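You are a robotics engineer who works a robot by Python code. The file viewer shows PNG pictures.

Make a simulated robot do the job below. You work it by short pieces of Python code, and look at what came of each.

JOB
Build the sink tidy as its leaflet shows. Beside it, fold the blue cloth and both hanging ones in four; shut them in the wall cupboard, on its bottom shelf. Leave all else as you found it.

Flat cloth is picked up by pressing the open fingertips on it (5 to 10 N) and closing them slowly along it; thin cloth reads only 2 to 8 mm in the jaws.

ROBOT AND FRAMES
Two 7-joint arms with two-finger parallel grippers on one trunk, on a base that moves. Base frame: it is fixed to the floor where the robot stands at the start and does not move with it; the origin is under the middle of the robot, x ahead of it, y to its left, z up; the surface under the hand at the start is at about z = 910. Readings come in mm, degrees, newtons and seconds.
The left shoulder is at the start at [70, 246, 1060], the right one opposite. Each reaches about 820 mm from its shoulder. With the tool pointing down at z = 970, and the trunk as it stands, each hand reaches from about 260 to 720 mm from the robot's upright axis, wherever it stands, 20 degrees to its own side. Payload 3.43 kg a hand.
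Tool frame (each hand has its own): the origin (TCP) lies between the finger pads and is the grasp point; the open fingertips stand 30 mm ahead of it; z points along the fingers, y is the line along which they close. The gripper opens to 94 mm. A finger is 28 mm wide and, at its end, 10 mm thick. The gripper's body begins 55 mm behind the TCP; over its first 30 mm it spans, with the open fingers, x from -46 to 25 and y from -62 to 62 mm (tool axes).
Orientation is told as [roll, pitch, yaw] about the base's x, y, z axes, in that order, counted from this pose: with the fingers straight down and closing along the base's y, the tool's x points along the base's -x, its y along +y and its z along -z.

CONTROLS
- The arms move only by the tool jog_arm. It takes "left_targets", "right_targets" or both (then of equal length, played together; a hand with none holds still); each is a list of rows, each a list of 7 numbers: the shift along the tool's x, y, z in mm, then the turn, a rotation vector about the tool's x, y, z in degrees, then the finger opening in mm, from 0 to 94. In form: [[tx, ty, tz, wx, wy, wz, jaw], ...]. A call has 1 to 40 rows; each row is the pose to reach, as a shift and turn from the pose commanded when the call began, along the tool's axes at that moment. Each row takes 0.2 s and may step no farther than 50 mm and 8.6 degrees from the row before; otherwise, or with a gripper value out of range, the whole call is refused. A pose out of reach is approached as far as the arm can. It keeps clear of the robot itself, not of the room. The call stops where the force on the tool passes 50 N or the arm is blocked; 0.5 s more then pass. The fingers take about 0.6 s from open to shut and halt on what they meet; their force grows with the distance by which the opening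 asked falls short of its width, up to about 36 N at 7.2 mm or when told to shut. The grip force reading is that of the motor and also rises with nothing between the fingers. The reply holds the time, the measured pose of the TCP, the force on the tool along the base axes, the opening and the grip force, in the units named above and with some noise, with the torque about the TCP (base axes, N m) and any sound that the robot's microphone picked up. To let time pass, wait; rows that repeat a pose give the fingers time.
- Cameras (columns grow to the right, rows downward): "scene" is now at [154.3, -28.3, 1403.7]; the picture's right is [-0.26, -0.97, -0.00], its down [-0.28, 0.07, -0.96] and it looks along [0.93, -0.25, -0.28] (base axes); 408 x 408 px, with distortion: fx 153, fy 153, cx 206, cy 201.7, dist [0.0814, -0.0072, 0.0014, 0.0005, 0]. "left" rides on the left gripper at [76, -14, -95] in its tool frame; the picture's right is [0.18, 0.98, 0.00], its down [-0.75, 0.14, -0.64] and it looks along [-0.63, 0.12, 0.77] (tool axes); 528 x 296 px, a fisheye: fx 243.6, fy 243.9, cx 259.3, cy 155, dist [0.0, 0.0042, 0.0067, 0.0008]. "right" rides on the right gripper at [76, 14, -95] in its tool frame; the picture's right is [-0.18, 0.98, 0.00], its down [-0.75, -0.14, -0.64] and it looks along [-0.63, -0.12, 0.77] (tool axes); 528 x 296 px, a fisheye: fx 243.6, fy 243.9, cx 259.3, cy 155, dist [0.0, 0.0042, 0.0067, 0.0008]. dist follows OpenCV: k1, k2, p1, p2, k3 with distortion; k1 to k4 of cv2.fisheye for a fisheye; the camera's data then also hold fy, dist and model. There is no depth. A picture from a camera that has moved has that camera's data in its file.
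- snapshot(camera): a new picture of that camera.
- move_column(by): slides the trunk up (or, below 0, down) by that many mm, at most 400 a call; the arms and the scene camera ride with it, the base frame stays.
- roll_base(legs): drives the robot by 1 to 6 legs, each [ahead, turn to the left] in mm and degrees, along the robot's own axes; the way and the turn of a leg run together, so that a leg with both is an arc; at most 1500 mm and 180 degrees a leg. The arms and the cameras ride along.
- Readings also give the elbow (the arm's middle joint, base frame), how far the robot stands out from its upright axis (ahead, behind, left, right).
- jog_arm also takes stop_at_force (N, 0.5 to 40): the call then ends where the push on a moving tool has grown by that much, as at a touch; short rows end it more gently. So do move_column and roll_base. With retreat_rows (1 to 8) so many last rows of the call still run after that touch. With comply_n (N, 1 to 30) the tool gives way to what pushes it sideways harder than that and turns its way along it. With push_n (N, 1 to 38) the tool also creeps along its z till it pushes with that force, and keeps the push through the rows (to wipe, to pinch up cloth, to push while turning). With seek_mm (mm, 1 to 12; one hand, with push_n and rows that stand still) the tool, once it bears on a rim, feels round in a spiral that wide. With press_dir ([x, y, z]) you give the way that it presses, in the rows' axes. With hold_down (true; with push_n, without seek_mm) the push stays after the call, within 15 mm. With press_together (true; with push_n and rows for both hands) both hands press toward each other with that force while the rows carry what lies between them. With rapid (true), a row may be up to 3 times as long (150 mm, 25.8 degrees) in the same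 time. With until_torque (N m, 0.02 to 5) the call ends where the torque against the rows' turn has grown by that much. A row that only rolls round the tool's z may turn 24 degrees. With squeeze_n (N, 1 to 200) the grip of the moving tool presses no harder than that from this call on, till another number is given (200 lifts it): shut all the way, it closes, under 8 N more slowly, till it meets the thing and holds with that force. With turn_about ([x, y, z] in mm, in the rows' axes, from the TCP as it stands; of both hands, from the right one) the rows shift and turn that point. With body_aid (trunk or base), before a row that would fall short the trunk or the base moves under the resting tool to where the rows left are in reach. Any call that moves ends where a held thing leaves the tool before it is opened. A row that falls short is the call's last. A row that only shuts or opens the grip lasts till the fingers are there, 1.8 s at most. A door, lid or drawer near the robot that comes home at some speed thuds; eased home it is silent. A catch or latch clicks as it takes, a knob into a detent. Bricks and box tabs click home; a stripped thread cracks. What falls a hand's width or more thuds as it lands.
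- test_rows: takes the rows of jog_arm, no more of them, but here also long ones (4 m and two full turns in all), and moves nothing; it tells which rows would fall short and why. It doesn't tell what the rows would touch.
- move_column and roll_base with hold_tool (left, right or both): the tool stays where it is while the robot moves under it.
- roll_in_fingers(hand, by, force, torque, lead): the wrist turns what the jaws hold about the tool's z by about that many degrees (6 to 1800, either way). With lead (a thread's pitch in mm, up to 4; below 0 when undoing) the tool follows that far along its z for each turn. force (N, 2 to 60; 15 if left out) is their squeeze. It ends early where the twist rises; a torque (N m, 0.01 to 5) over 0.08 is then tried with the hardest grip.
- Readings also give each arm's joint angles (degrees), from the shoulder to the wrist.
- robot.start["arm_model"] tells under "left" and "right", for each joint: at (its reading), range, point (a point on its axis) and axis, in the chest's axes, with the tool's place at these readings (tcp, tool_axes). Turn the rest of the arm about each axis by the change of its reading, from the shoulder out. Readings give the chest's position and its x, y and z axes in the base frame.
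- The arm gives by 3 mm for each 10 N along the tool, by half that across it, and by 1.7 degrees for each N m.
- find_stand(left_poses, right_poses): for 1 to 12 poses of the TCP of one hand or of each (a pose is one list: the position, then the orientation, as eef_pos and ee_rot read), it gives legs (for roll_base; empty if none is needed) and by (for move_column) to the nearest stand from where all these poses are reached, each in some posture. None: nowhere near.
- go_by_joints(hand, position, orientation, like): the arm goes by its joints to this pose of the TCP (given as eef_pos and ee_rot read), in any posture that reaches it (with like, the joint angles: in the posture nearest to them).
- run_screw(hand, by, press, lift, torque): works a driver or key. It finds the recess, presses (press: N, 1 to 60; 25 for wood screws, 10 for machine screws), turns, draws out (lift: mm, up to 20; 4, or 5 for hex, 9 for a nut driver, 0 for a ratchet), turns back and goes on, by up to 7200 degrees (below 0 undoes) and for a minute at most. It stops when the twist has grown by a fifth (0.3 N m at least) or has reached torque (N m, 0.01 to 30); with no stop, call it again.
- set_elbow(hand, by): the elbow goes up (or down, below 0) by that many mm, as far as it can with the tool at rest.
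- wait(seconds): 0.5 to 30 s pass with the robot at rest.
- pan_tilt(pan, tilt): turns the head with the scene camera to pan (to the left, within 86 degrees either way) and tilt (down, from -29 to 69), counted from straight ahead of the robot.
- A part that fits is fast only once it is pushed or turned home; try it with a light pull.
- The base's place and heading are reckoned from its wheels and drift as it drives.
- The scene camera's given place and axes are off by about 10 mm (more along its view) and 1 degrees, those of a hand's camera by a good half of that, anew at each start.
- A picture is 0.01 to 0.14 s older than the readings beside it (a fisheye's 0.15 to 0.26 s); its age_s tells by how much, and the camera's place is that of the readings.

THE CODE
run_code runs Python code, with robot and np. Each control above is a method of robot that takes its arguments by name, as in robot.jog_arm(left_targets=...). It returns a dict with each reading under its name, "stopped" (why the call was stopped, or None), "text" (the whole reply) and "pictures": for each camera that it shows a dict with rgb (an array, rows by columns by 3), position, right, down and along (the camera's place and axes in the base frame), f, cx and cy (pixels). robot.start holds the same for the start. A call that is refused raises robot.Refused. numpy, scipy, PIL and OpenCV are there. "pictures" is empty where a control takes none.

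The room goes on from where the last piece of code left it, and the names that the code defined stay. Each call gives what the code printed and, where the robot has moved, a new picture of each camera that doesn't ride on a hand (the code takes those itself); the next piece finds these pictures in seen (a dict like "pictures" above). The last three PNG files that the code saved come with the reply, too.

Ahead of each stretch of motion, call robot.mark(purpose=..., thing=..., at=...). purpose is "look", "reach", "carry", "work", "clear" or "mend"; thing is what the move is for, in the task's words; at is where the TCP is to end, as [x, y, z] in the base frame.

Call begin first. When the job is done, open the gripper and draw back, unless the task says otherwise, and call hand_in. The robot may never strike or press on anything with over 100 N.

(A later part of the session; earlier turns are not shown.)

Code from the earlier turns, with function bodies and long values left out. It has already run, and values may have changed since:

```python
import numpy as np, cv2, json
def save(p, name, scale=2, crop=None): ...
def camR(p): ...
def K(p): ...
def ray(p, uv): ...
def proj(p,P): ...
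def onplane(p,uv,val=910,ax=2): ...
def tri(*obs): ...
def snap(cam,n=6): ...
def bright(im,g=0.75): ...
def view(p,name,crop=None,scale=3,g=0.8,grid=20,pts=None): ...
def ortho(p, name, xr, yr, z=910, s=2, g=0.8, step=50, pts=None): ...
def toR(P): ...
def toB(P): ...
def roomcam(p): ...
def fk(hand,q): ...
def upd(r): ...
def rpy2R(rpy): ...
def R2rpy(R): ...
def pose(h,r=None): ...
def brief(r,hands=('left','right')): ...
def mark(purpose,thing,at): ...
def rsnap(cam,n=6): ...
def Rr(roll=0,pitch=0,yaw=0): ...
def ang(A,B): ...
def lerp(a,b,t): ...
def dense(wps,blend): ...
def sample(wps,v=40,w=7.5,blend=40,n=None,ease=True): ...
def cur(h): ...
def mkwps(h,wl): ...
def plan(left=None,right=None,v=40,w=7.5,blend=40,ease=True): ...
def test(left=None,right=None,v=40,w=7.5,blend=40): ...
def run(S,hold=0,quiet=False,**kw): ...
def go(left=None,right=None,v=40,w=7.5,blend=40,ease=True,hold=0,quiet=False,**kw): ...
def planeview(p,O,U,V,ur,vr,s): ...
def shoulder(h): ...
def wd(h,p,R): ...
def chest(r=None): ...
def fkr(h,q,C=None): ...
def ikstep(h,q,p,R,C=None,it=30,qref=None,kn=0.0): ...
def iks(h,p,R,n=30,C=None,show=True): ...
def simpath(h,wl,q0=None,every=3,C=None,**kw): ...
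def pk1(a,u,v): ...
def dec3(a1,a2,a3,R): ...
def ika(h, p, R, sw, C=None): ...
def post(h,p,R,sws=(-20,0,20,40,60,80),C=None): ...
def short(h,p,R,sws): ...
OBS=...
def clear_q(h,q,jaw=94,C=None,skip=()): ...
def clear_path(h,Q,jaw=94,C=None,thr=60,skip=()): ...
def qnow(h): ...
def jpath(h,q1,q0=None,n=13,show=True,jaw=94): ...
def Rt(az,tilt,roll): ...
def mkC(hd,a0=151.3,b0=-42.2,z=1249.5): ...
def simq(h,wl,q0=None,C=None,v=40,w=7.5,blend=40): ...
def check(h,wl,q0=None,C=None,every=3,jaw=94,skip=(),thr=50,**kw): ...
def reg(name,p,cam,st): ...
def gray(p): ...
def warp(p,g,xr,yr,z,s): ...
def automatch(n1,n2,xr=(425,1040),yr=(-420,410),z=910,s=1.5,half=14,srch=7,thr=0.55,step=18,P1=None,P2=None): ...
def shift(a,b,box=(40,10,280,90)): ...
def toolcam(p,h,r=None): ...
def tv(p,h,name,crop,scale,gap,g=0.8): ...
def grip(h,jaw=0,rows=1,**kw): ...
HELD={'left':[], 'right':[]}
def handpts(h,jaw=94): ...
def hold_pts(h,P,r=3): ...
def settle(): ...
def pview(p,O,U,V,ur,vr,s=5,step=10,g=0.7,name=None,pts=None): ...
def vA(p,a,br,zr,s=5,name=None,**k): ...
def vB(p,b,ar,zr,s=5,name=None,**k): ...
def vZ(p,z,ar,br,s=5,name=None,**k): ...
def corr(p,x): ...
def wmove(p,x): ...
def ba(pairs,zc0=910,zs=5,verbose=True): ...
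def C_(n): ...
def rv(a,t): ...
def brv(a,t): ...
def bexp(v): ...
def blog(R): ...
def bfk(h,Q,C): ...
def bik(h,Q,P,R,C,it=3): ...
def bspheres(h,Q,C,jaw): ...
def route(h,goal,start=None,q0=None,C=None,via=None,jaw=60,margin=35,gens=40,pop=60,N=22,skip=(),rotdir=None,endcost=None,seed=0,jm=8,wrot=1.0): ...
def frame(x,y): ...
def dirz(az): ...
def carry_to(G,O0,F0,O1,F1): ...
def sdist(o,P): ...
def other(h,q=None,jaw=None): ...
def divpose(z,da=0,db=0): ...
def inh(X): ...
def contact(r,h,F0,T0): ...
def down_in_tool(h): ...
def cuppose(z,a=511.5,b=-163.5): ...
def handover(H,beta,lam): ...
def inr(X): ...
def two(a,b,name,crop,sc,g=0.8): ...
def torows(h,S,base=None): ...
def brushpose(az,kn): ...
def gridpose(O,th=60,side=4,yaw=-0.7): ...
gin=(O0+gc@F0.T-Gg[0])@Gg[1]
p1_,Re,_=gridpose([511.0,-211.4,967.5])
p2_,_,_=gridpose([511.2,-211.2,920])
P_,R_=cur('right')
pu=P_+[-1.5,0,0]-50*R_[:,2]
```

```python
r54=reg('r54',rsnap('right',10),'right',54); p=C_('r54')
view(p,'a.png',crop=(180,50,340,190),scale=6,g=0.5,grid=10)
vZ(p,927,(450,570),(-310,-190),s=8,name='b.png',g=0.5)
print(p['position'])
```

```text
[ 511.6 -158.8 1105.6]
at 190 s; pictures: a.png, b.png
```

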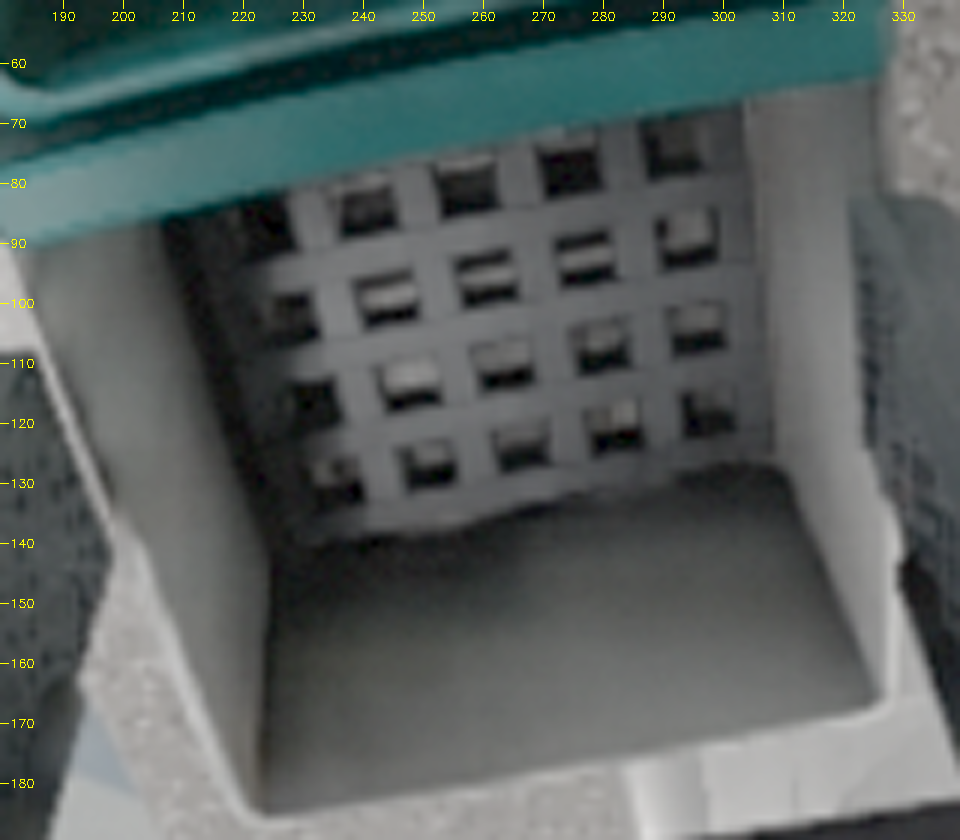

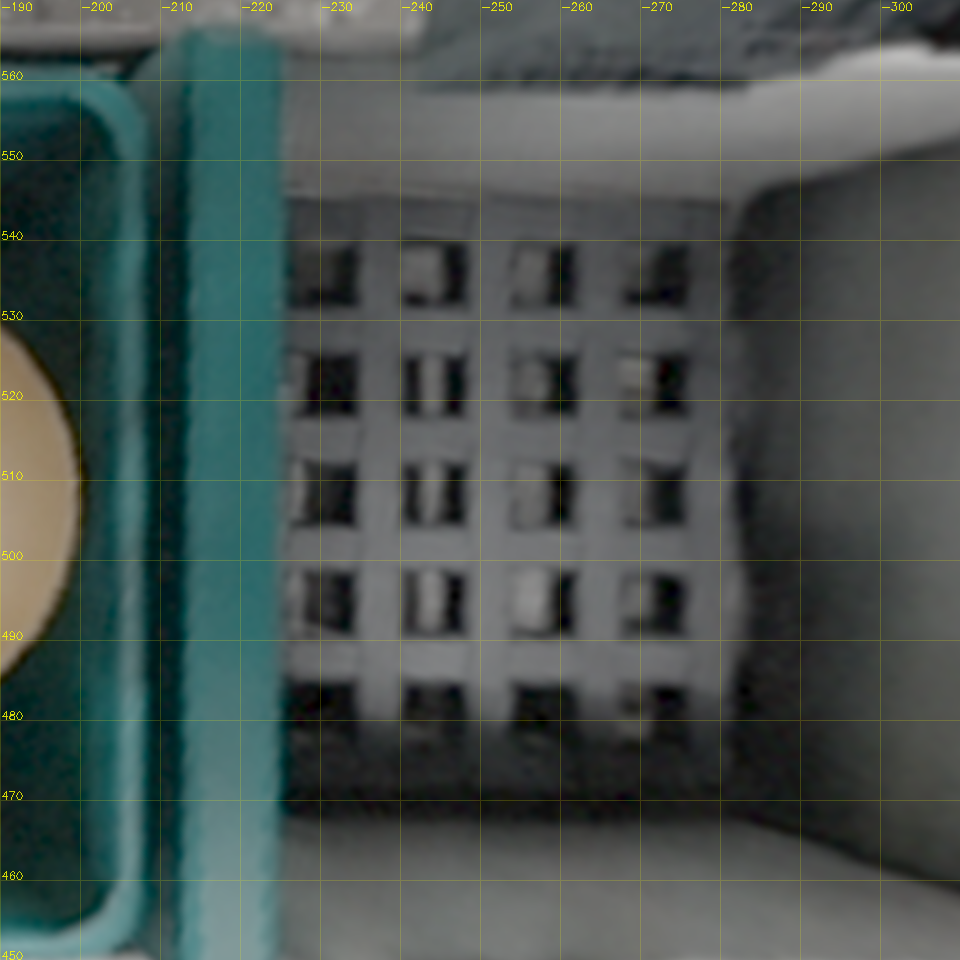

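```python
P_,R_=cur('right')
prest=np.array([455,-330,1105.]); Rrest=Rr(0,0,-105)
W=[(P_-62*R_[:,2],R_,81),(prest,Rrest,60)]
check('right',W,blend=25,jaw=81,thr=40)
mark('clear','grid',prest)
t=test(right=W,blend=25)
if 'short' not in t['text']:
    r=go(right=W,blend=25,v=35)
    mark('reach','orange sponge',pose('left')[0])
    r=robot.roll_base(legs=[[0,-22]],hold_tool='left'); brief(r); settle()
    l55=reg('l55',rsnap('left'),'left',55); view(C_('l55'),'a.png',scale=2)
    print(r['text'][-900:])
```

```text
2 [ 484. -264. 1083.] [116, 28, 83, 111, 79, 103, -66] elb [ 243. -504. 1280.] 
  5 [ 455. -330. 1105.] [120, 39, 80, 114, 80, 109, -68] elb [ 188. -533. 1282.] 
  clear: {'tidy': (4, 'finger', 0), 'trail': (1, 'finger', 0)}
6 rows: every row is in reach
t 191.9 stopped: None
  right p [ 454.9 -329.8 1104.6] rpy [  -0.1    0.1 -105.2] F [ 0.1  0.7 -0.2] T [-0.11, 0.02, -0.01] gap 58.8 gf 0.1 elb [ 187.4 -532.9 1284.1] q [121.  39.  80. 114.  80. 109. -68.]
  >> right joints allow a turn about the tool's z of: [270.0, -100.0]
  base [146.8 -40.1] hd -30.3 chest z 1164.1
t 196.0 stopped: None
  left p [718.9 129.6 976.5] rpy [ -0.4 -13.8  25.5] F [0.2 0.7 0.2] T [-0.08, 0.03, -0.02] gap 69.4 gf 0.1 elb [ 504.1   -4.3 1424. ] q [158.   5. -64. 135.  48. -24. -15.]
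  right p [ 326.7 -421.1 1104.5] rpy [  -0.1    0.1 -126.7] F [-0.7  0.1  0.4] T [-0.02, -0.12, -0.01] gap 58.8 gf 0.0 elb [   3.2 -511.9 1284. ] q [121.  39.  80. 114.  81. 109. -68.]
  base [148.5 -41.1] hd -52.0 chest z 1164.2
clock: 196.0
left_eef_pos: [730.5, 5.3, 976.5]
left_ee_rot: [-0.4, -13.8, 15.7]
left_ft_force: [0.3, 0.7, 0.2]
left_wrist_torque: [-0.07, 0.04, -0.02]
left_finger_gap: 69.4
left_finger_force: 0.1
left_joint angles: [157.9, 5.3, -63.6, 135.4, 47.8, -24.2, -14.9]
left_elbow: [496.0, -90.0, 1424.0]
right_eef_pos: [250.3, -470.6, 1104.5]
right_ee_rot: [-0.1, 0.1, -136.5]
right_ft_force: [-0.7, 0.2, 0.4]
right_wrist_torque: [-0.04, -0.11, -0.01]
right_finger_gap: 58.8
right_finger_force: 0.0
right_joint angles: [120.9, 39.3, 79.7, 113.7, 80.6, 108.9, -68.1]
right_elbow: [-84.0, -505.0, 1284.0]
trunk travel left (down, up): [-744.0, 96.0]
robot x, y, heading: [139.3, -65.8, -61.8]
stands out: [470.0, 270.0, 580.0, 470.0]
chest position: [142.1, -64.8, 1164.2]
chest axes: [[0.4738, -0.8806, -0.0001], [0.8806, 0.4738, 0.0], [0.0001, -0.0001, 1.0]]
head pan, tilt: [48.1, 44.9]
at 196 s; pictures: scene, a.png
```

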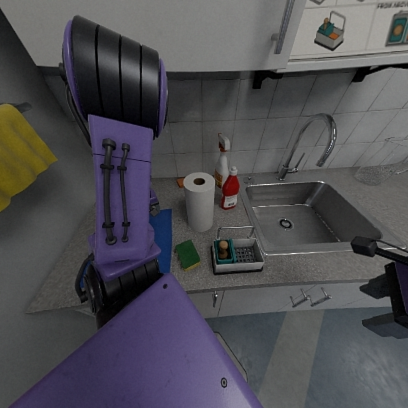

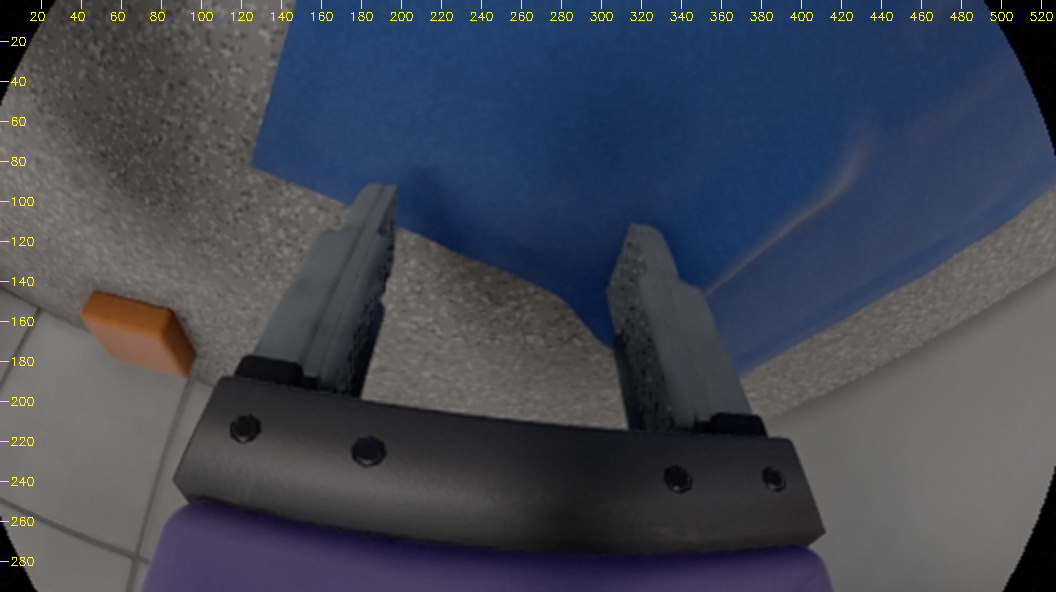

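```python
def drift(pa,pb,ar,br,z=910,s=2):
    """rigid map from pb's room coords to pa's, by the counter's grain"""
    def im(p):
        xs=np.arange(ar[0],ar[1],1/s); ys=np.arange(br[0],br[1],1/s); X,Y=np.meshgrid(xs,ys,indexing='ij')
        uv=proj(p,np.stack([X,Y,np.full_like(X,z)],-1).reshape(-1,3)).reshape(X.shape+(2,)).astype(np.float32)
        g=cv2.remap(p['rgb'].astype(np.float32).mean(2),uv[...,0],uv[...,1],cv2.INTER_CUBIC)
        return (cv2.GaussianBlur(g,(0,0),1.5)-cv2.GaussianBlur(g,(0,0),8))/(cv2.GaussianBlur(g,(0,0),8)+5)
    A,B=im(pa),im(pb); m=int(20*s); T=B[m:-m,m:-m]
    c=cv2.matchTemplate(A,T,cv2.TM_CCOEFF_NORMED); _,mx,_,loc=cv2.minMaxLoc(c)
    return (loc[1]-m)/s,(loc[0]-m)/s,round(mx,2)
print(drift(C_('l47'),C_('l55'),(760,880),(-50,70)),drift(C_('l46'),C_('l55'),(760,880),(-50,70)),drift(C_('l46'),C_('l55'),(780,880),(40,160)))
vZ(C_('l55'),932,(900,1060),(-100,80),s=5,name='a.png',g=0.6)
vZ(C_('l55'),910,(900,1060),(-100,80),s=5,name='b.png',g=0.6)
vZ(C_('l46'),932,(900,1060),(-100,80),s=5,name='c.png',g=0.6)
```

```text
(0.0, -5.0, 0.96) (1.5, -5.0, 0.94) (16.0, -9.0, 0.44)
at 196 s; pictures: a.png, b.png, c.png
```

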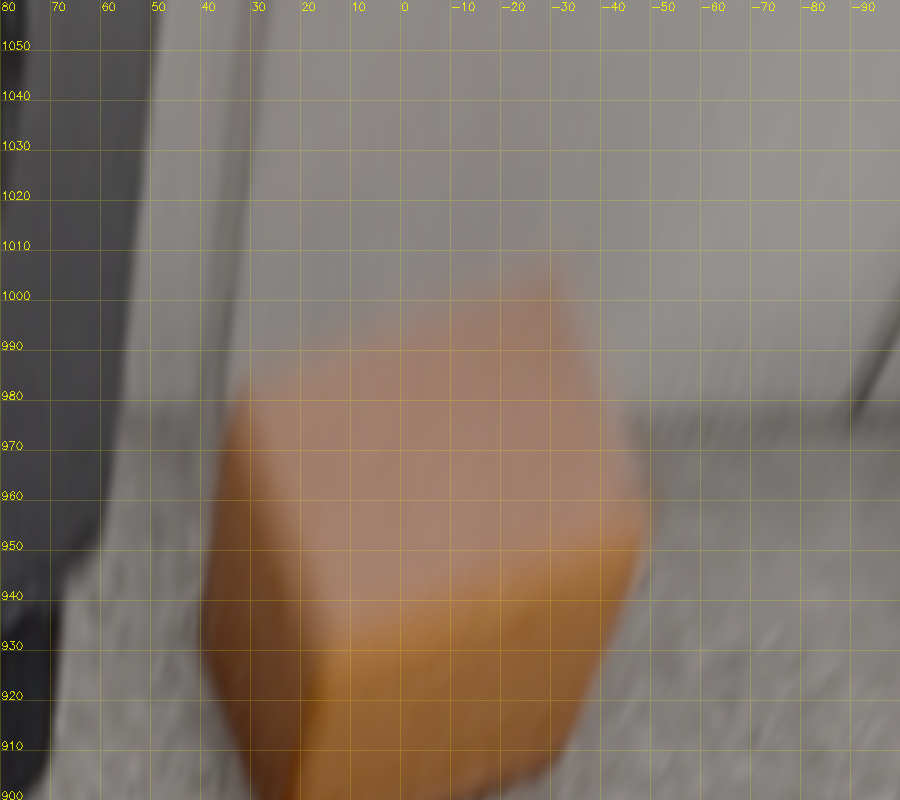

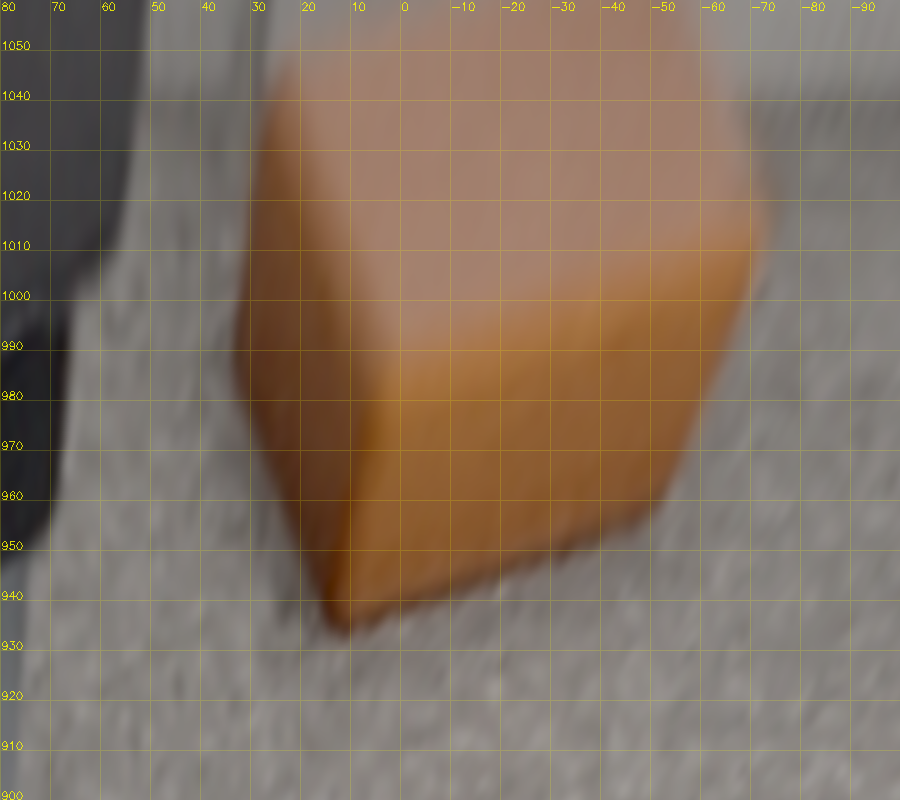

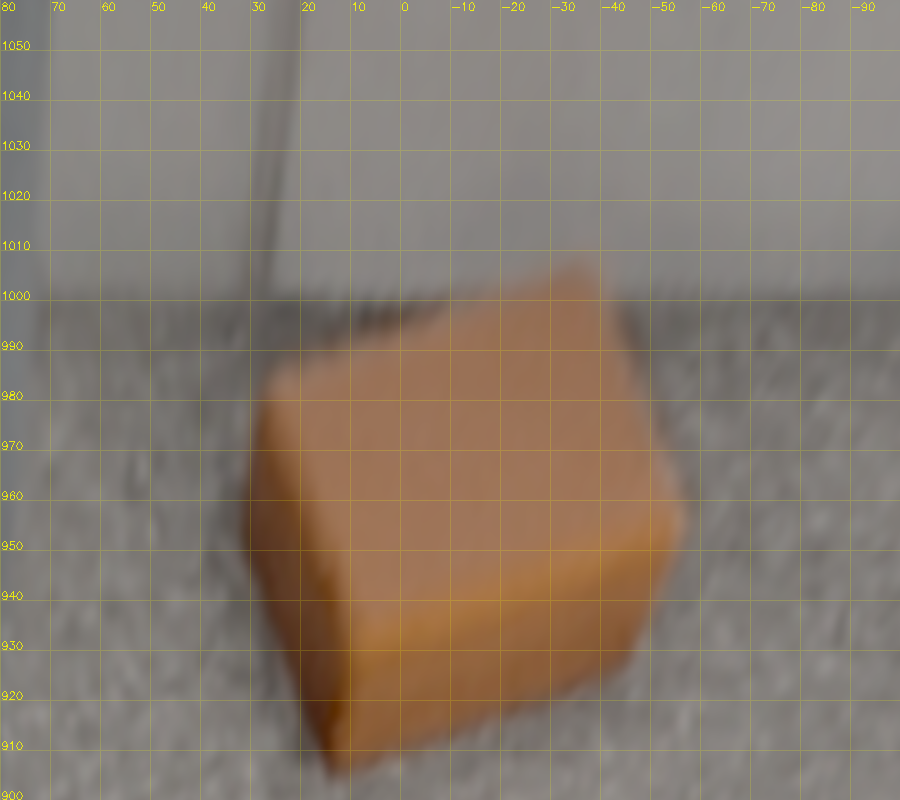

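```python
def leanR(yaw,az,lean):
    """tool yaw as for a vertical tool, then leaned so that the fingers point toward azimuth az"""
    return rv(np.cross([0,0,-1.],dirz(az)),np.radians(lean))@Rr(0,0,yaw)
Rs=leanR(-69,-35,9); print(Rs[:,2]@dirz(-69),Rs[:,2]@dirz(21))
sp=np.array([971,-9,923.]); ps=sp-30*Rs[:,2]
OBS.pop('otherarm',None); OBS.pop('osponge',None)
pre=ps+[-4,4,34]
print(wd('left',ps,Rs)); post('left',ps,Rs,sws=(-20,0,20))
W=route('left',(pre,Rs,72),gens=60,jm=10,wrot=2,margin=30,jaw=72)
WS=W+[(ps,Rs,72)]
check('left',WS,blend=15,jaw=72,thr=60); test(left=WS,blend=15)
```

```text
0.12969004916089955 0.08747704270873972
557.1160977487798
  sw -20 elb [ 642.  -13. 1288.] [125, 29, -42, 66, 48, -62, -63]
  sw 0 elb [ 647.   36. 1296.] [134, 38, -30, 66, 21, -58, -52]
  sw 20 elb [ 650.   85. 1288.] [140, 48, -18, 66, -4, -59, -39] | [140, 48, -18, 66, 144, 59, 109]
route cost 7.6
  2 [775. 100. 978.] [155, 10, -58, 124, 43, -29, -21] elb [ 528.   -2. 1412.] 
  5 [839.  65. 981.] [151, 16, -53, 109, 37, -36, -28] elb [ 559.    5. 1394.] 
  8 [896.  34. 984.] [147, 23, -47, 93, 31, -45, -37] elb [ 592.   17. 1368.] 
  11 [945.   8. 986.] [141, 31, -39, 76, 26, -56, -48] elb [ 623.   29. 1334.] 
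  14 [967.  -6. 953.] [132, 37, -32, 66, 25, -58, -54] elb [ 646.   29. 1296.] 
  clear: {'cupboard': (56, 'fore', 9), 'backwall': (8, 'grip', 14), 'counter': (9, 'finger', 14)}
15 rows: every row is in reach
at 196 s; pictures: scene
```

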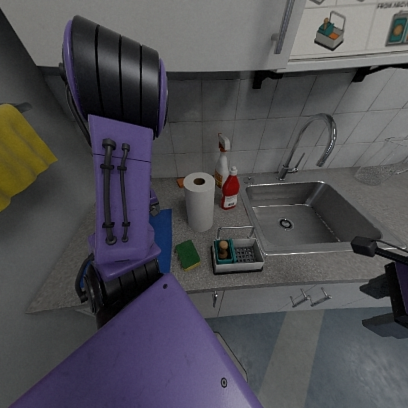

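```python
mark('reach','orange sponge',ps)
r=go(left=WS,blend=15); settle()
l56=reg('l56',rsnap('left'),'left',56); view(C_('l56'),'a.png',scale=2,g=0.7)
vZ(C_('l56'),932,(900,1060),(-90,70),s=5,name='b.png',g=0.6)
```

```text
t 200.1 stopped: None
  left p [967.4  -6.2 952.6] rpy [  5.1  -7.4 -69.3] F [-0.2 -0.4  0.8] T [0.06, -0.01, 0.0] gap 72.4 gf 0.0 elb [ 646.2   30.4 1296. ] q [133.  37. -31.  66.  24. -58. -53.]
  >> left joints allow a turn about the tool's z of: [150.0, -240.0]
  base [148.5 -41.1] hd -52.0 chest z 1163.6
at 201 s; pictures: scene, a.png, b.png
```

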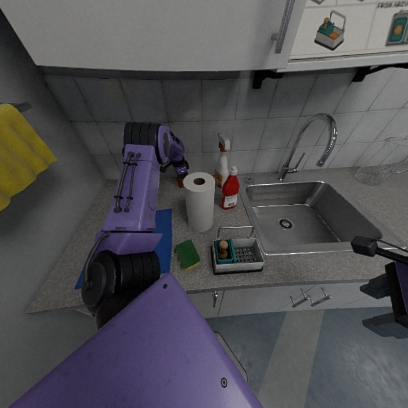

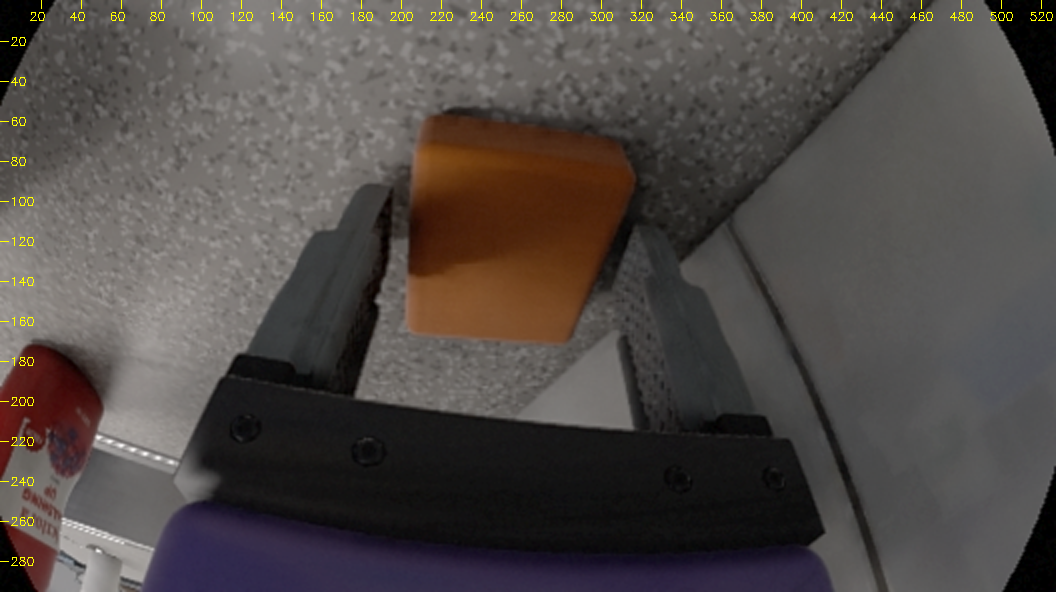

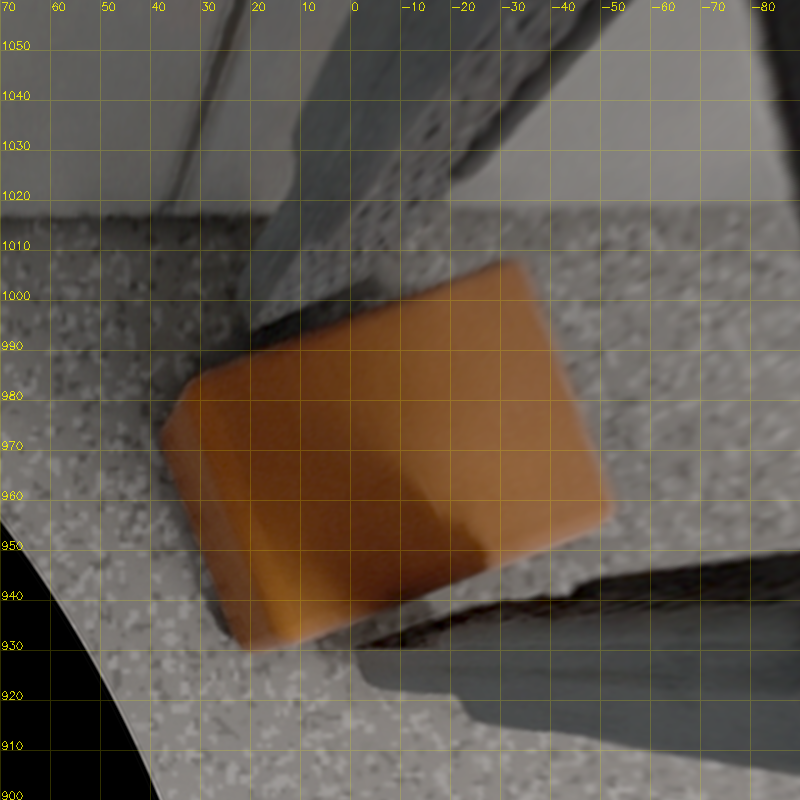

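```python
r=grip('left',0,squeeze_n=14); settle()
l57=reg('l57',rsnap('left'),'left',57); view(C_('l57'),'a.png',scale=2,g=0.7)
Gs=pose('left'); S0=np.array([970.7,-9.7,910.]); FS=rv(np.array([0,0,1.]),np.radians(-69))
sc=np.array([[sx*35.5,sy*27.5,sz*22] for sx in (-1,1) for sy in (-1,1) for sz in (0,1)])
sin_=(S0+sc@FS.T-Gs[0])@Gs[1]
hold_pts('left',(S0+sc@FS.T)[::2],r=3)
for k_ in ('tidy','trail'):
    o=OBS[k_]; OBS[k_]=('box',list(np.array(o[1])+[0,3,0]),list(np.array(o[2])+[0,3,0]))
OBS['roll']=('cyl',[690,-94],56,1142); OBS['brush']=('cyl',[511,-159],15,1030)
other('right')
Rp=leanR(-90.7,-35,5)
tip=np.array([509.7,-241.5,949.]); pp=tip-30*Rp[:,2]
print(pp,wd('left',pp,Rp)); print(pp+sin_@Rp.T); post('left',pp,Rp,sws=(-20,0,20))
pa=pp+[-4,0,75]
p1=Gs[0]+[-12,5,30]; q1=simq('left',[(p1,Gs[1],0)])[1][-1]
W=route('left',(pa,Rp,0),q0=q1,start=(p1,Gs[1]),gens=90,jm=10,wrot=2,margin=28,jaw=55,via=[600,100,1030])
WS=[(p1,Gs[1],0)]+W
check('left',WS,blend=15,jaw=55,thr=60); test(left=WS,blend=15)
```

```text
t 202.1 stopped: None
  left p [966.6  -6.5 953.2] rpy [  5.1  -7.4 -69.3] F [0.2 0.5 2.4] T [-0.06, 0.11, -0.04] gap 53.1 gf 8.8 elb [ 645.3   30.3 1297. ] q [133.  37. -32.  66.  24. -58. -53.]
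  >> left joints allow a turn about the tool's z of: [150.0, -240.0]
  base [148.5 -41.1] hd -52.0 chest z 1163.7
[ 507.6 -240.   978.9] 306.78904369403404
[[ 481.9 -205.1  938.9]
 [ 482.2 -206.8  960.8]
 [ 536.9 -205.6  938. ]
 [ 537.2 -207.3  960. ]
 [ 481.2 -275.8  933.3]
 [ 481.5 -277.6  955.2]
 [ 536.2 -276.4  932.5]
 [ 536.5 -278.1  954.4]]
  sw -20 -
  sw 0 elb [ 424.  -40. 1436.] [166, -5, 17, 133, 2, -33, -7]
  sw 20 elb [ 511.   -8. 1419.] [159, 13, 23, 133, -31, -41, 25]
route cost 100.1
  2 [931. -10. 998.] [134, 31, -33, 64, 25, -79, -42] elb [ 633.   10. 1312.] 
  5 [ 847.   23. 1006.] [140, 24, -38, 80, 22, -87, -39] elb [ 606.   -3. 1347.] 
  8 [ 760.  101. 1006.] [155, 17, -50, 107, 11, -69, -50] elb [ 553.   17. 1400.] 
  11 [ 695.  165. 1063.] [162, 7, -58, 118, 3, -76, -59] elb [ 501.   13. 1428.] 
  14 [ 685.  154. 1143.] [158, 0, -55, 113, 6, -100, -60] elb [ 483.  -26. 1426.] 
  17 [ 686.   91. 1221.] [151, -9, -50, 105, 16, -128, -62] elb [ 466.  -82. 1407.] 
  20 [ 666.  -17. 1248.] [147, -19, -45, 97, 47, -157, -48] elb [ 436. -123. 1387.] 
  23 [ 619. -107. 1203.] [155, -22, -31, 98, 65, -151, -29] elb [ 401. -109. 1402.] 
  26 [ 575. -163. 1148.] [167, -22, -16, 109, 54, -116, -32] elb [ 364.  -73. 1423.] 
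  29 [ 532. -211. 1092.] [167, -22, -5, 114, 50, -87, -32] elb [ 360.  -77. 1421.] ERR 0.19
  32 [ 504. -240. 1054.] [167, 23, 29, 131, -23, -60, 28] elb [ 519.   51. 1424.] 
  clear: {'cupboard': (40, 'wrist', 23), 'backwall': (16, 'grip', 0), 'counter': (19, 'held', 0), 'roll': (9, 'finger', 24), 'spray': (47, 'wrist', 4), 'tidy': (-6, 'held', 31), 'trail': (-11, 'finger', 31), 'brush': (25, 'held', 29)}
33 rows: left hand would fall short: row 22, 23, 24, 25, 26, 27, 28, 29, 30, 31, 32, 33 (row 22: the arm would meet the robot's body; short by 28.0 mm and 4.0 degrees; another posture of the arm reaches the last pose; with body_aid the robot looks for a place from which the rows are in reach)
at 203 s; pictures: scene, a.png
```

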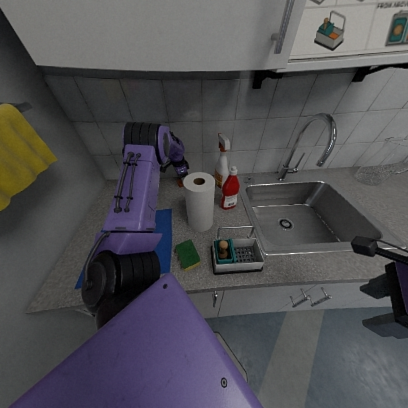

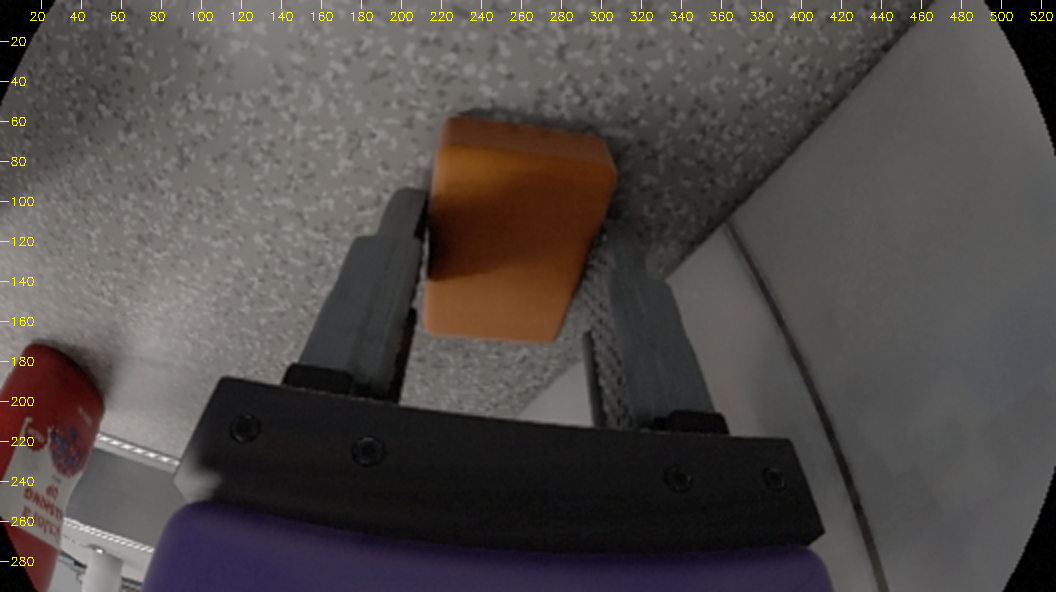

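```python
pm=np.array([800,80,1005.]); Rm=leanR(-76,-35,6)
W=[(Gs[0]+[-14,6,32],Gs[1],0),(pm,Rm,0)]
check('left',W,blend=30,jaw=55,thr=60)
mark('carry','orange sponge',pp)
r=go(left=W,blend=30); settle()
l58=reg('l58',rsnap('left'),'left',58); P_,R_=pose('left'); view(C_('l58'),'a.png',scale=2,g=0.7,pts=P_+sin_@R_.T)
```

```text
2 [898.  28. 992.] [152, 30, -42, 89, 19, -52, -60] elb [ 597.   52. 1366.] 
  5 [ 810.   75. 1004.] [167, 22, -53, 110, 15, -46, -70] elb [ 539.   78. 1412.] 
  6 [ 800.   80. 1005.] [168, 21, -54, 112, 14, -45, -71] elb [ 532.   80. 1416.] 
  clear: {'cupboard': (53, 'fore', 2), 'backwall': (16, 'grip', 0), 'counter': (17, 'held', 0)}
t 204.6 stopped: None
  left p [ 799.7   80.1 1004.1] rpy [  4.2  -4.9 -76.1] F [ 1.1 -0.1  0.5] T [0.05, 0.15, -0.03] gap 43.0 gf 12.1 elb [ 534.5   48.7 1415. ] q [162.  17. -56. 113.  27. -46. -80.]
  >> left joints allow a turn about the tool's z of: [100.0, -270.0]
  base [148.5 -41.1] hd -52.0 chest z 1164.0
at 205 s; pictures: scene, a.png
```

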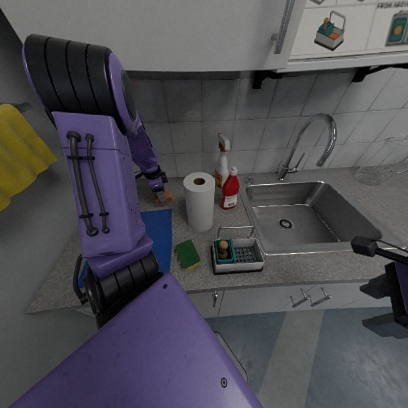

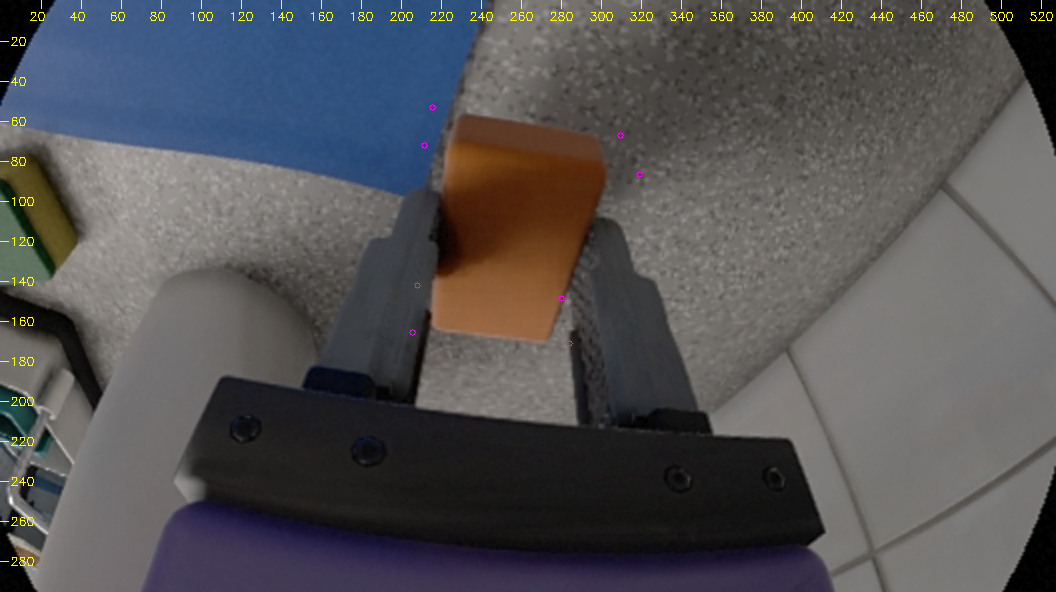

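```python
r=robot.roll_base(legs=[[0,28]],hold_tool='both'); brief(r); settle()
l59=reg('l59',rsnap('left'),'left',59); view(C_('l59'),'a.png',scale=2,g=0.7)
print(drift(C_('l47'),C_('l59'),(790,900),(90,200)),drift(C_('l42'),C_('l59'),(800,900),(100,200)),drift(C_('l58'),C_('l59'),(800,900),(90,200)),drift(C_('l46'),C_('l59'),(660,760),(-45,25)))
```

```text
t 210.1 stopped: None
  left p [ 801.3   72.9 1004. ] rpy [  4.   -4.6 -76.8] F [0.  0.  0.7] T [0.0, 0.03, -0.02] gap 43.0 gf 12.1 elb [ 504.7   92.2 1378. ] q [143.   2. -19.  93.  32. -55. -65.]
  right p [ 321.6 -423.3 1104.5] rpy [   0.     0.3 -127.1] F [-0.1  0.2  0.1] T [-0.02, 0.01, 0.01] gap 58.8 gf 0.1 elb [  34.8 -571.4 1199. ] q [137.  84.  71. 139.  66. 131. -69.]
  base [152.2 -40.1] hd -24.8 chest z 1164.7
(-14.0, 20.0, 0.07) (-1.0, 4.5, 0.31) (-2.5, 8.0, 0.95) (20.0, 18.5, 0.1)
at 211 s; pictures: scene, a.png
```

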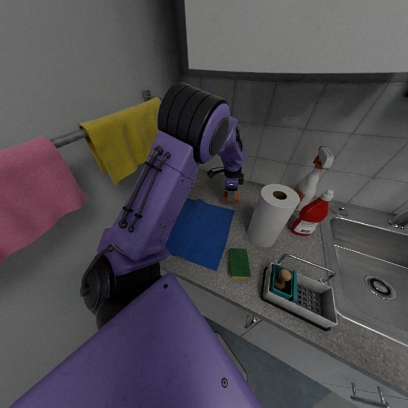

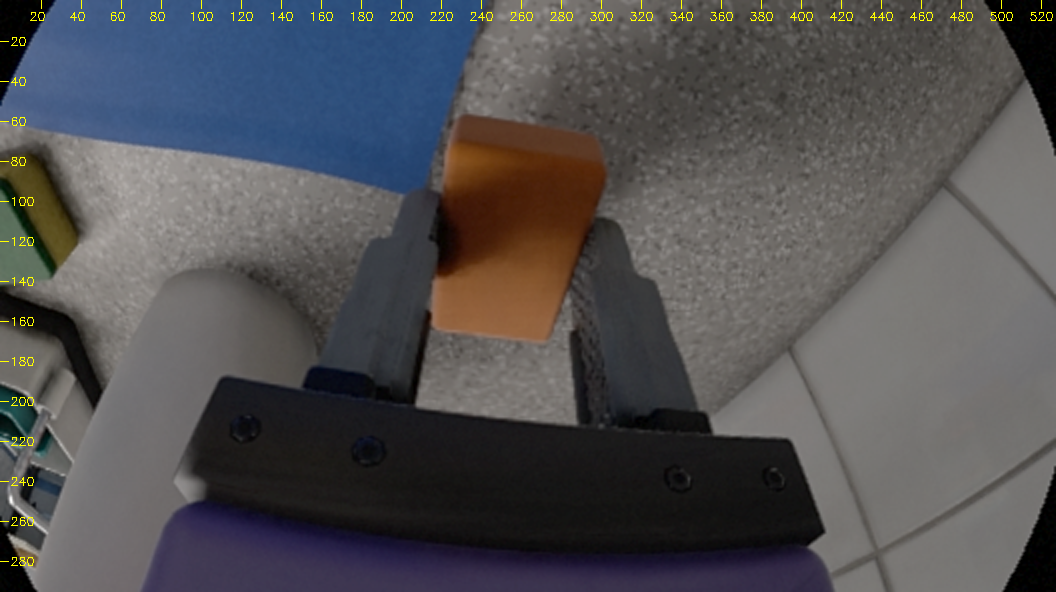

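```python
OBS['tidy']=('box',[462,-299,900],[554,-131,993]); OBS['trail']=('box',[557,-280,900],[568,-148,1042])
OBS['roll']=('cyl',[691,-100],56,1142); OBS['brush']=('cyl',[512,-164],15,1030)
other('right')
Rp=leanR(-91,-40,4.5)
tip=np.array([510.5,-246,944.]); pp=tip-30*Rp[:,2]; pa=pp+[-3,0,108]
post('left',pp,Rp,sws=(0,20,40))
W=route('left',(pa,Rp,0),gens=90,jm=10,wrot=2,margin=28,jaw=45,via=[590,-20,1080])
check('left',W,blend=15,jaw=45,thr=60); test(left=W+[(pp,Rp,0)],blend=15)
```

```text
sw 0 elb [ 394.  -11. 1391.] [154, -21, 36, 105, 8, -44, -12]
  sw 20 elb [ 464.   22. 1377.] [143, -8, 44, 105, -20, -50, 11] | [143, -8, 44, 105, 134, 50, 165]
  sw 40 elb [ 526.   50. 1338.] [130, 3, 54, 105, -39, -62, 29]
route cost 12.7
  2 [ 747.   43. 1037.] [144, 3, -15, 89, 37, -83, -52] elb [ 500.   94. 1383.] 
  5 [ 665.   26. 1119.] [156, 2, -10, 95, 46, -107, -38] elb [ 454.  111. 1418.] 
  8 [ 592.  -49. 1166.] [162, -2, 2, 96, 59, -121, -21] elb [ 420.   96. 1431.] 
  11 [ 542. -155. 1154.] [158, -10, 14, 91, 67, -118, -13] elb [ 413.   47. 1417.] 
  14 [ 513. -227. 1113.] [164, -22, 22, 93, 56, -92, -21] elb [ 361.    7. 1411.] 
  17 [ 506. -243. 1085.] [170, -21, 33, 101, 32, -66, -19] elb [ 333.   16. 1420.] 
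  18 [ 506. -244. 1082.] [170, -21, 35, 102, 28, -63, -17] elb [ 333.   19. 1421.] 
  clear: {'cupboard': (43, 'wrist', 8), 'counter': (51, 'held', 0), 'roll': (26, 'finger', 8), 'tidy': (39, 'held', 18), 'trail': (19, 'held', 18), 'brush': (32, 'held', 15)}
22 rows: every row is in reach
at 211 s; pictures: scene
```

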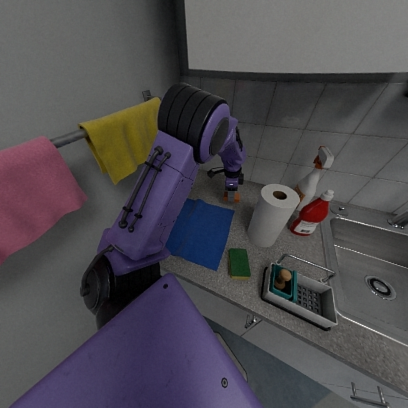

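```python
res=[]
for seed,via in ((1,[570,0,1050]),(2,[590,-20,1100]),(3,[540,-20,1080])):
    W=route('left',(pa,Rp,0),gens=90,jm=14,wrot=2,margin=26,jaw=45,via=via,seed=seed,endcost=lambda Q,pts:np.maximum(-8-Q[:,1],0)**2/60)
    check('left',W,blend=15,jaw=45,thr=60); res.append(W)
```

```text
route cost 17.4
  2 [ 718.   53. 1052.] [154, 6, -16, 100, 38, -76, -56] elb [ 472.  124. 1409.] 
  5 [ 615.   32. 1034.] [154, 6, -10, 109, 43, -90, -49] elb [ 472.  125. 1409.] 
  8 [ 517.  -10. 1058.] [166, -3, 2, 123, 46, -90, -42] elb [ 401.  100. 1438.] 
  11 [ 481.  -97. 1122.] [168, 20, 36, 121, 15, -81, 1] elb [ 428.  198. 1431.] 
  14 [ 497. -210. 1099.] [162, 0, 43, 107, 6, -67, 2] elb [ 409.   88. 1433.] 
  16 [ 506. -244. 1082.] [159, -7, 44, 102, 3, -64, 2] elb [ 405.   51. 1422.] 
  clear: {'counter': (59, 'held', 0), 'roll': (25, 'wrist', 7), 'gsponge': (26, 'held', 6), 'tidy': (39, 'held', 16), 'trail': (19, 'held', 16), 'brush': (23, 'held', 14)}
route cost 16.2
  2 [ 778.   55. 1061.] [143, 7, -16, 81, 40, -88, -48] elb [ 513.  111. 1376.] 
  5 [ 743.   40. 1130.] [140, 9, -9, 67, 56, -130, -15] elb [ 526.  116. 1364.] 
  8 [ 680.   26. 1172.] [147, 0, -6, 75, 61, -149, 4] elb [ 486.   81. 1390.] 
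  11 [ 583.  -28. 1182.] [166, -10, 8, 96, 44, -128, -13] elb [ 383.   63. 1433.] 
  14 [ 515. -115. 1159.] [162, 9, 41, 104, 17, -106, 3] elb [ 426.  132. 1434.] 
  17 [ 503. -213. 1103.] [158, -1, 46, 103, 3, -74, 3] elb [ 421.   80. 1426.] 
  19 [ 506. -244. 1082.] [157, -6, 45, 102, 0, -65, 5] elb [ 416.   56. 1420.] 
  clear: {'cupboard': (33, 'wrist', 10), 'counter': (58, 'held', 0), 'roll': (39, 'grip', 9), 'tidy': (39, 'held', 19), 'trail': (19, 'held', 19), 'brush': (30, 'held', 18)}
route cost 16.6
  2 [ 752.   56. 1012.] [145, 5, -17, 94, 39, -71, -52] elb [ 504.  109. 1383.] 
  5 [ 649.   49. 1017.] [151, 7, -15, 106, 44, -84, -42] elb [ 484.  124. 1401.] 
  8 [ 551.   -4. 1053.] [161, -2, -4, 118, 49, -92, -29] elb [ 424.   96. 1429.] 
  11 [ 475.  -83. 1096.] [165, 5, 23, 117, 41, -94, -1] elb [ 417.  126. 1437.] 
  14 [ 447. -181. 1119.] [165, -9, 37, 103, 41, -95, 6] elb [ 378.   60. 1433.] 
  17 [ 488. -232. 1093.] [168, -16, 37, 101, 28, -73, -9] elb [ 351.   31. 1426.] 
  19 [ 506. -244. 1082.] [168, -18, 36, 102, 24, -63, -14] elb [ 344.   24. 1423.] 
  clear: {'counter': (45, 'held', 4), 'roll': (23, 'grip', 9), 'gsponge': (26, 'held', 6), 'tidy': (39, 'held', 19), 'trail': (19, 'held', 19), 'brush': (24, 'held', 17)}
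at 211 s; pictures: none, as the robot has not moved
```

```python
W=res[0]
t=test(left=W+[(pp,Rp,0)],blend=15)
if 'short' not in t['text']:
    r=go(left=W,blend=15,v=36); settle()
    l60=reg('l60',rsnap('left'),'left',60); view(C_('l60'),'a.png',scale=2,g=0.7)
    vZ(C_('l60'),974.5,(450,580),(-310,-140),s=6,name='b.png',g=0.6)
```

```text
20 rows: every row is in reach
t 215.1 stopped: None
  left p [ 505.5 -244.8 1082.5] rpy [  3.5  -2.9 -91. ] F [0.  1.  0.5] T [-0.14, 0.04, 0.0] gap 43.0 gf 12.3 elb [ 441.2   66.1 1412. ] q [153.  -2.  49. 102.  -8. -67.  11.]
  >> left joints allow a turn about the tool's z of: [260.0, -90.0]
  base [152.2 -40.1] hd -24.8 chest z 1164.6
at 216 s; pictures: scene, a.png, b.png
```

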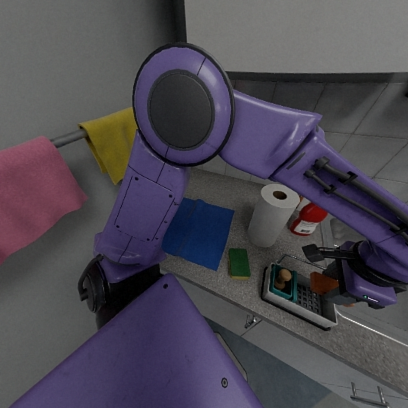

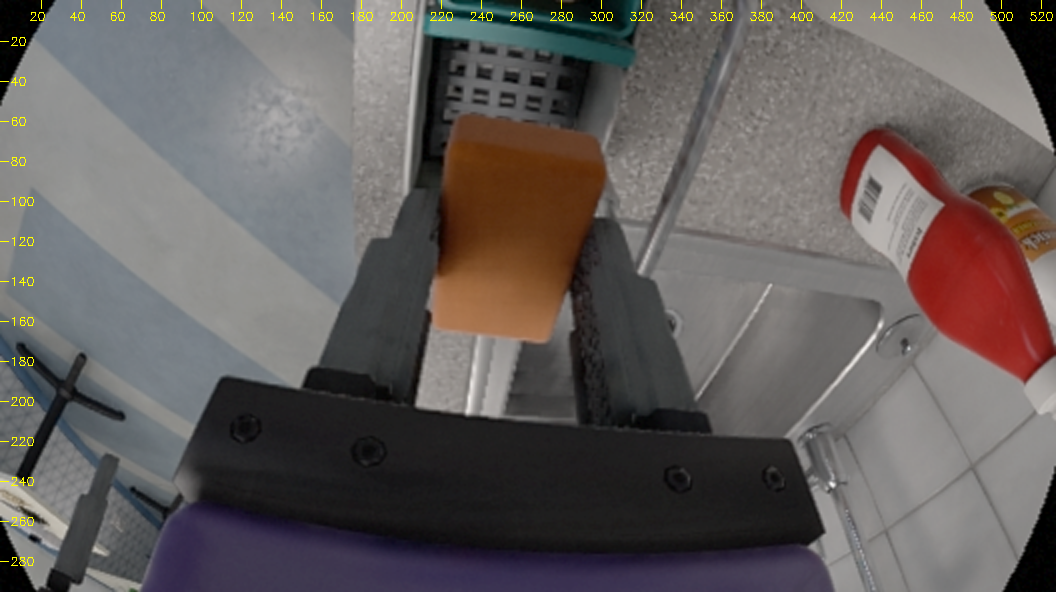

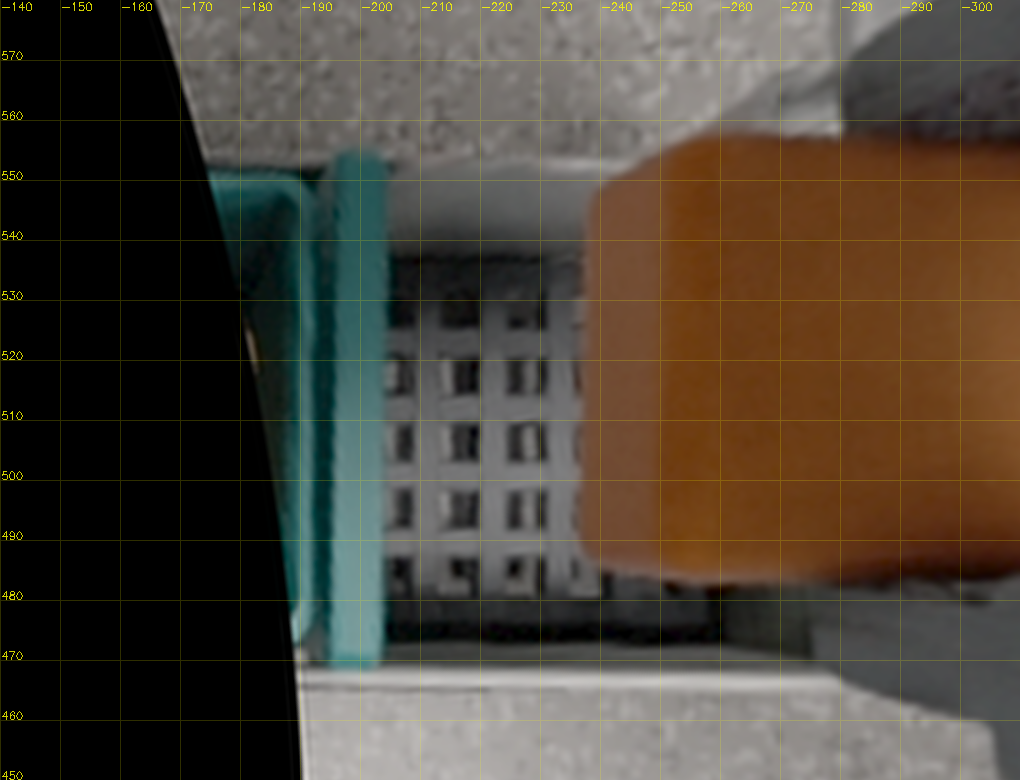

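```python
tip=np.array([510.8,-245.5,948.]); pp=tip-30*Rp[:,2]
r=go(left=[(pp+[-2,0,45],Rp,0),(pp+[0,0,10],Rp,0)],v=25,blend=10)
if not r['stopped']:
    r=go(left=[(pp,Rp,0)],v=4,ease=False,stop_at_force=3.5)
    l61=reg('l61',rsnap('left'),'left',61); view(C_('l61'),'a.png',scale=2,g=0.7)
```

```text
t 217.3 stopped: None
  left p [ 508.7 -244.2  987.7] rpy [  3.6  -2.8 -91.1] F [-0.3  0.9  0.7] T [-0.12, -0.03, 0.01] gap 43.0 gf 12.7 elb [ 454.4   24.7 1386. ] q [145.  -8.  44. 105. -16. -51.   9.]
  >> left joints allow a turn about the tool's z of: [250.0, -40.0]
  base [152.2 -40.1] hd -24.8 chest z 1164.6
t 218.4 stopped: None
  left p [ 509.2 -244.   978.1] rpy [  3.6  -2.9 -91. ] F [-0.1  0.8 -0.2] T [-0.1, 0.0, -0.01] gap 43.0 gf 12.4 elb [ 455.1   20.8 1383. ] q [145.  -9.  43. 105. -17. -49.   9.]
  >> left joints allow a turn about the tool's z of: [230.0, -40.0]
  base [152.2 -40.1] hd -24.8 chest z 1164.6
at 218 s; pictures: scene, a.png
```

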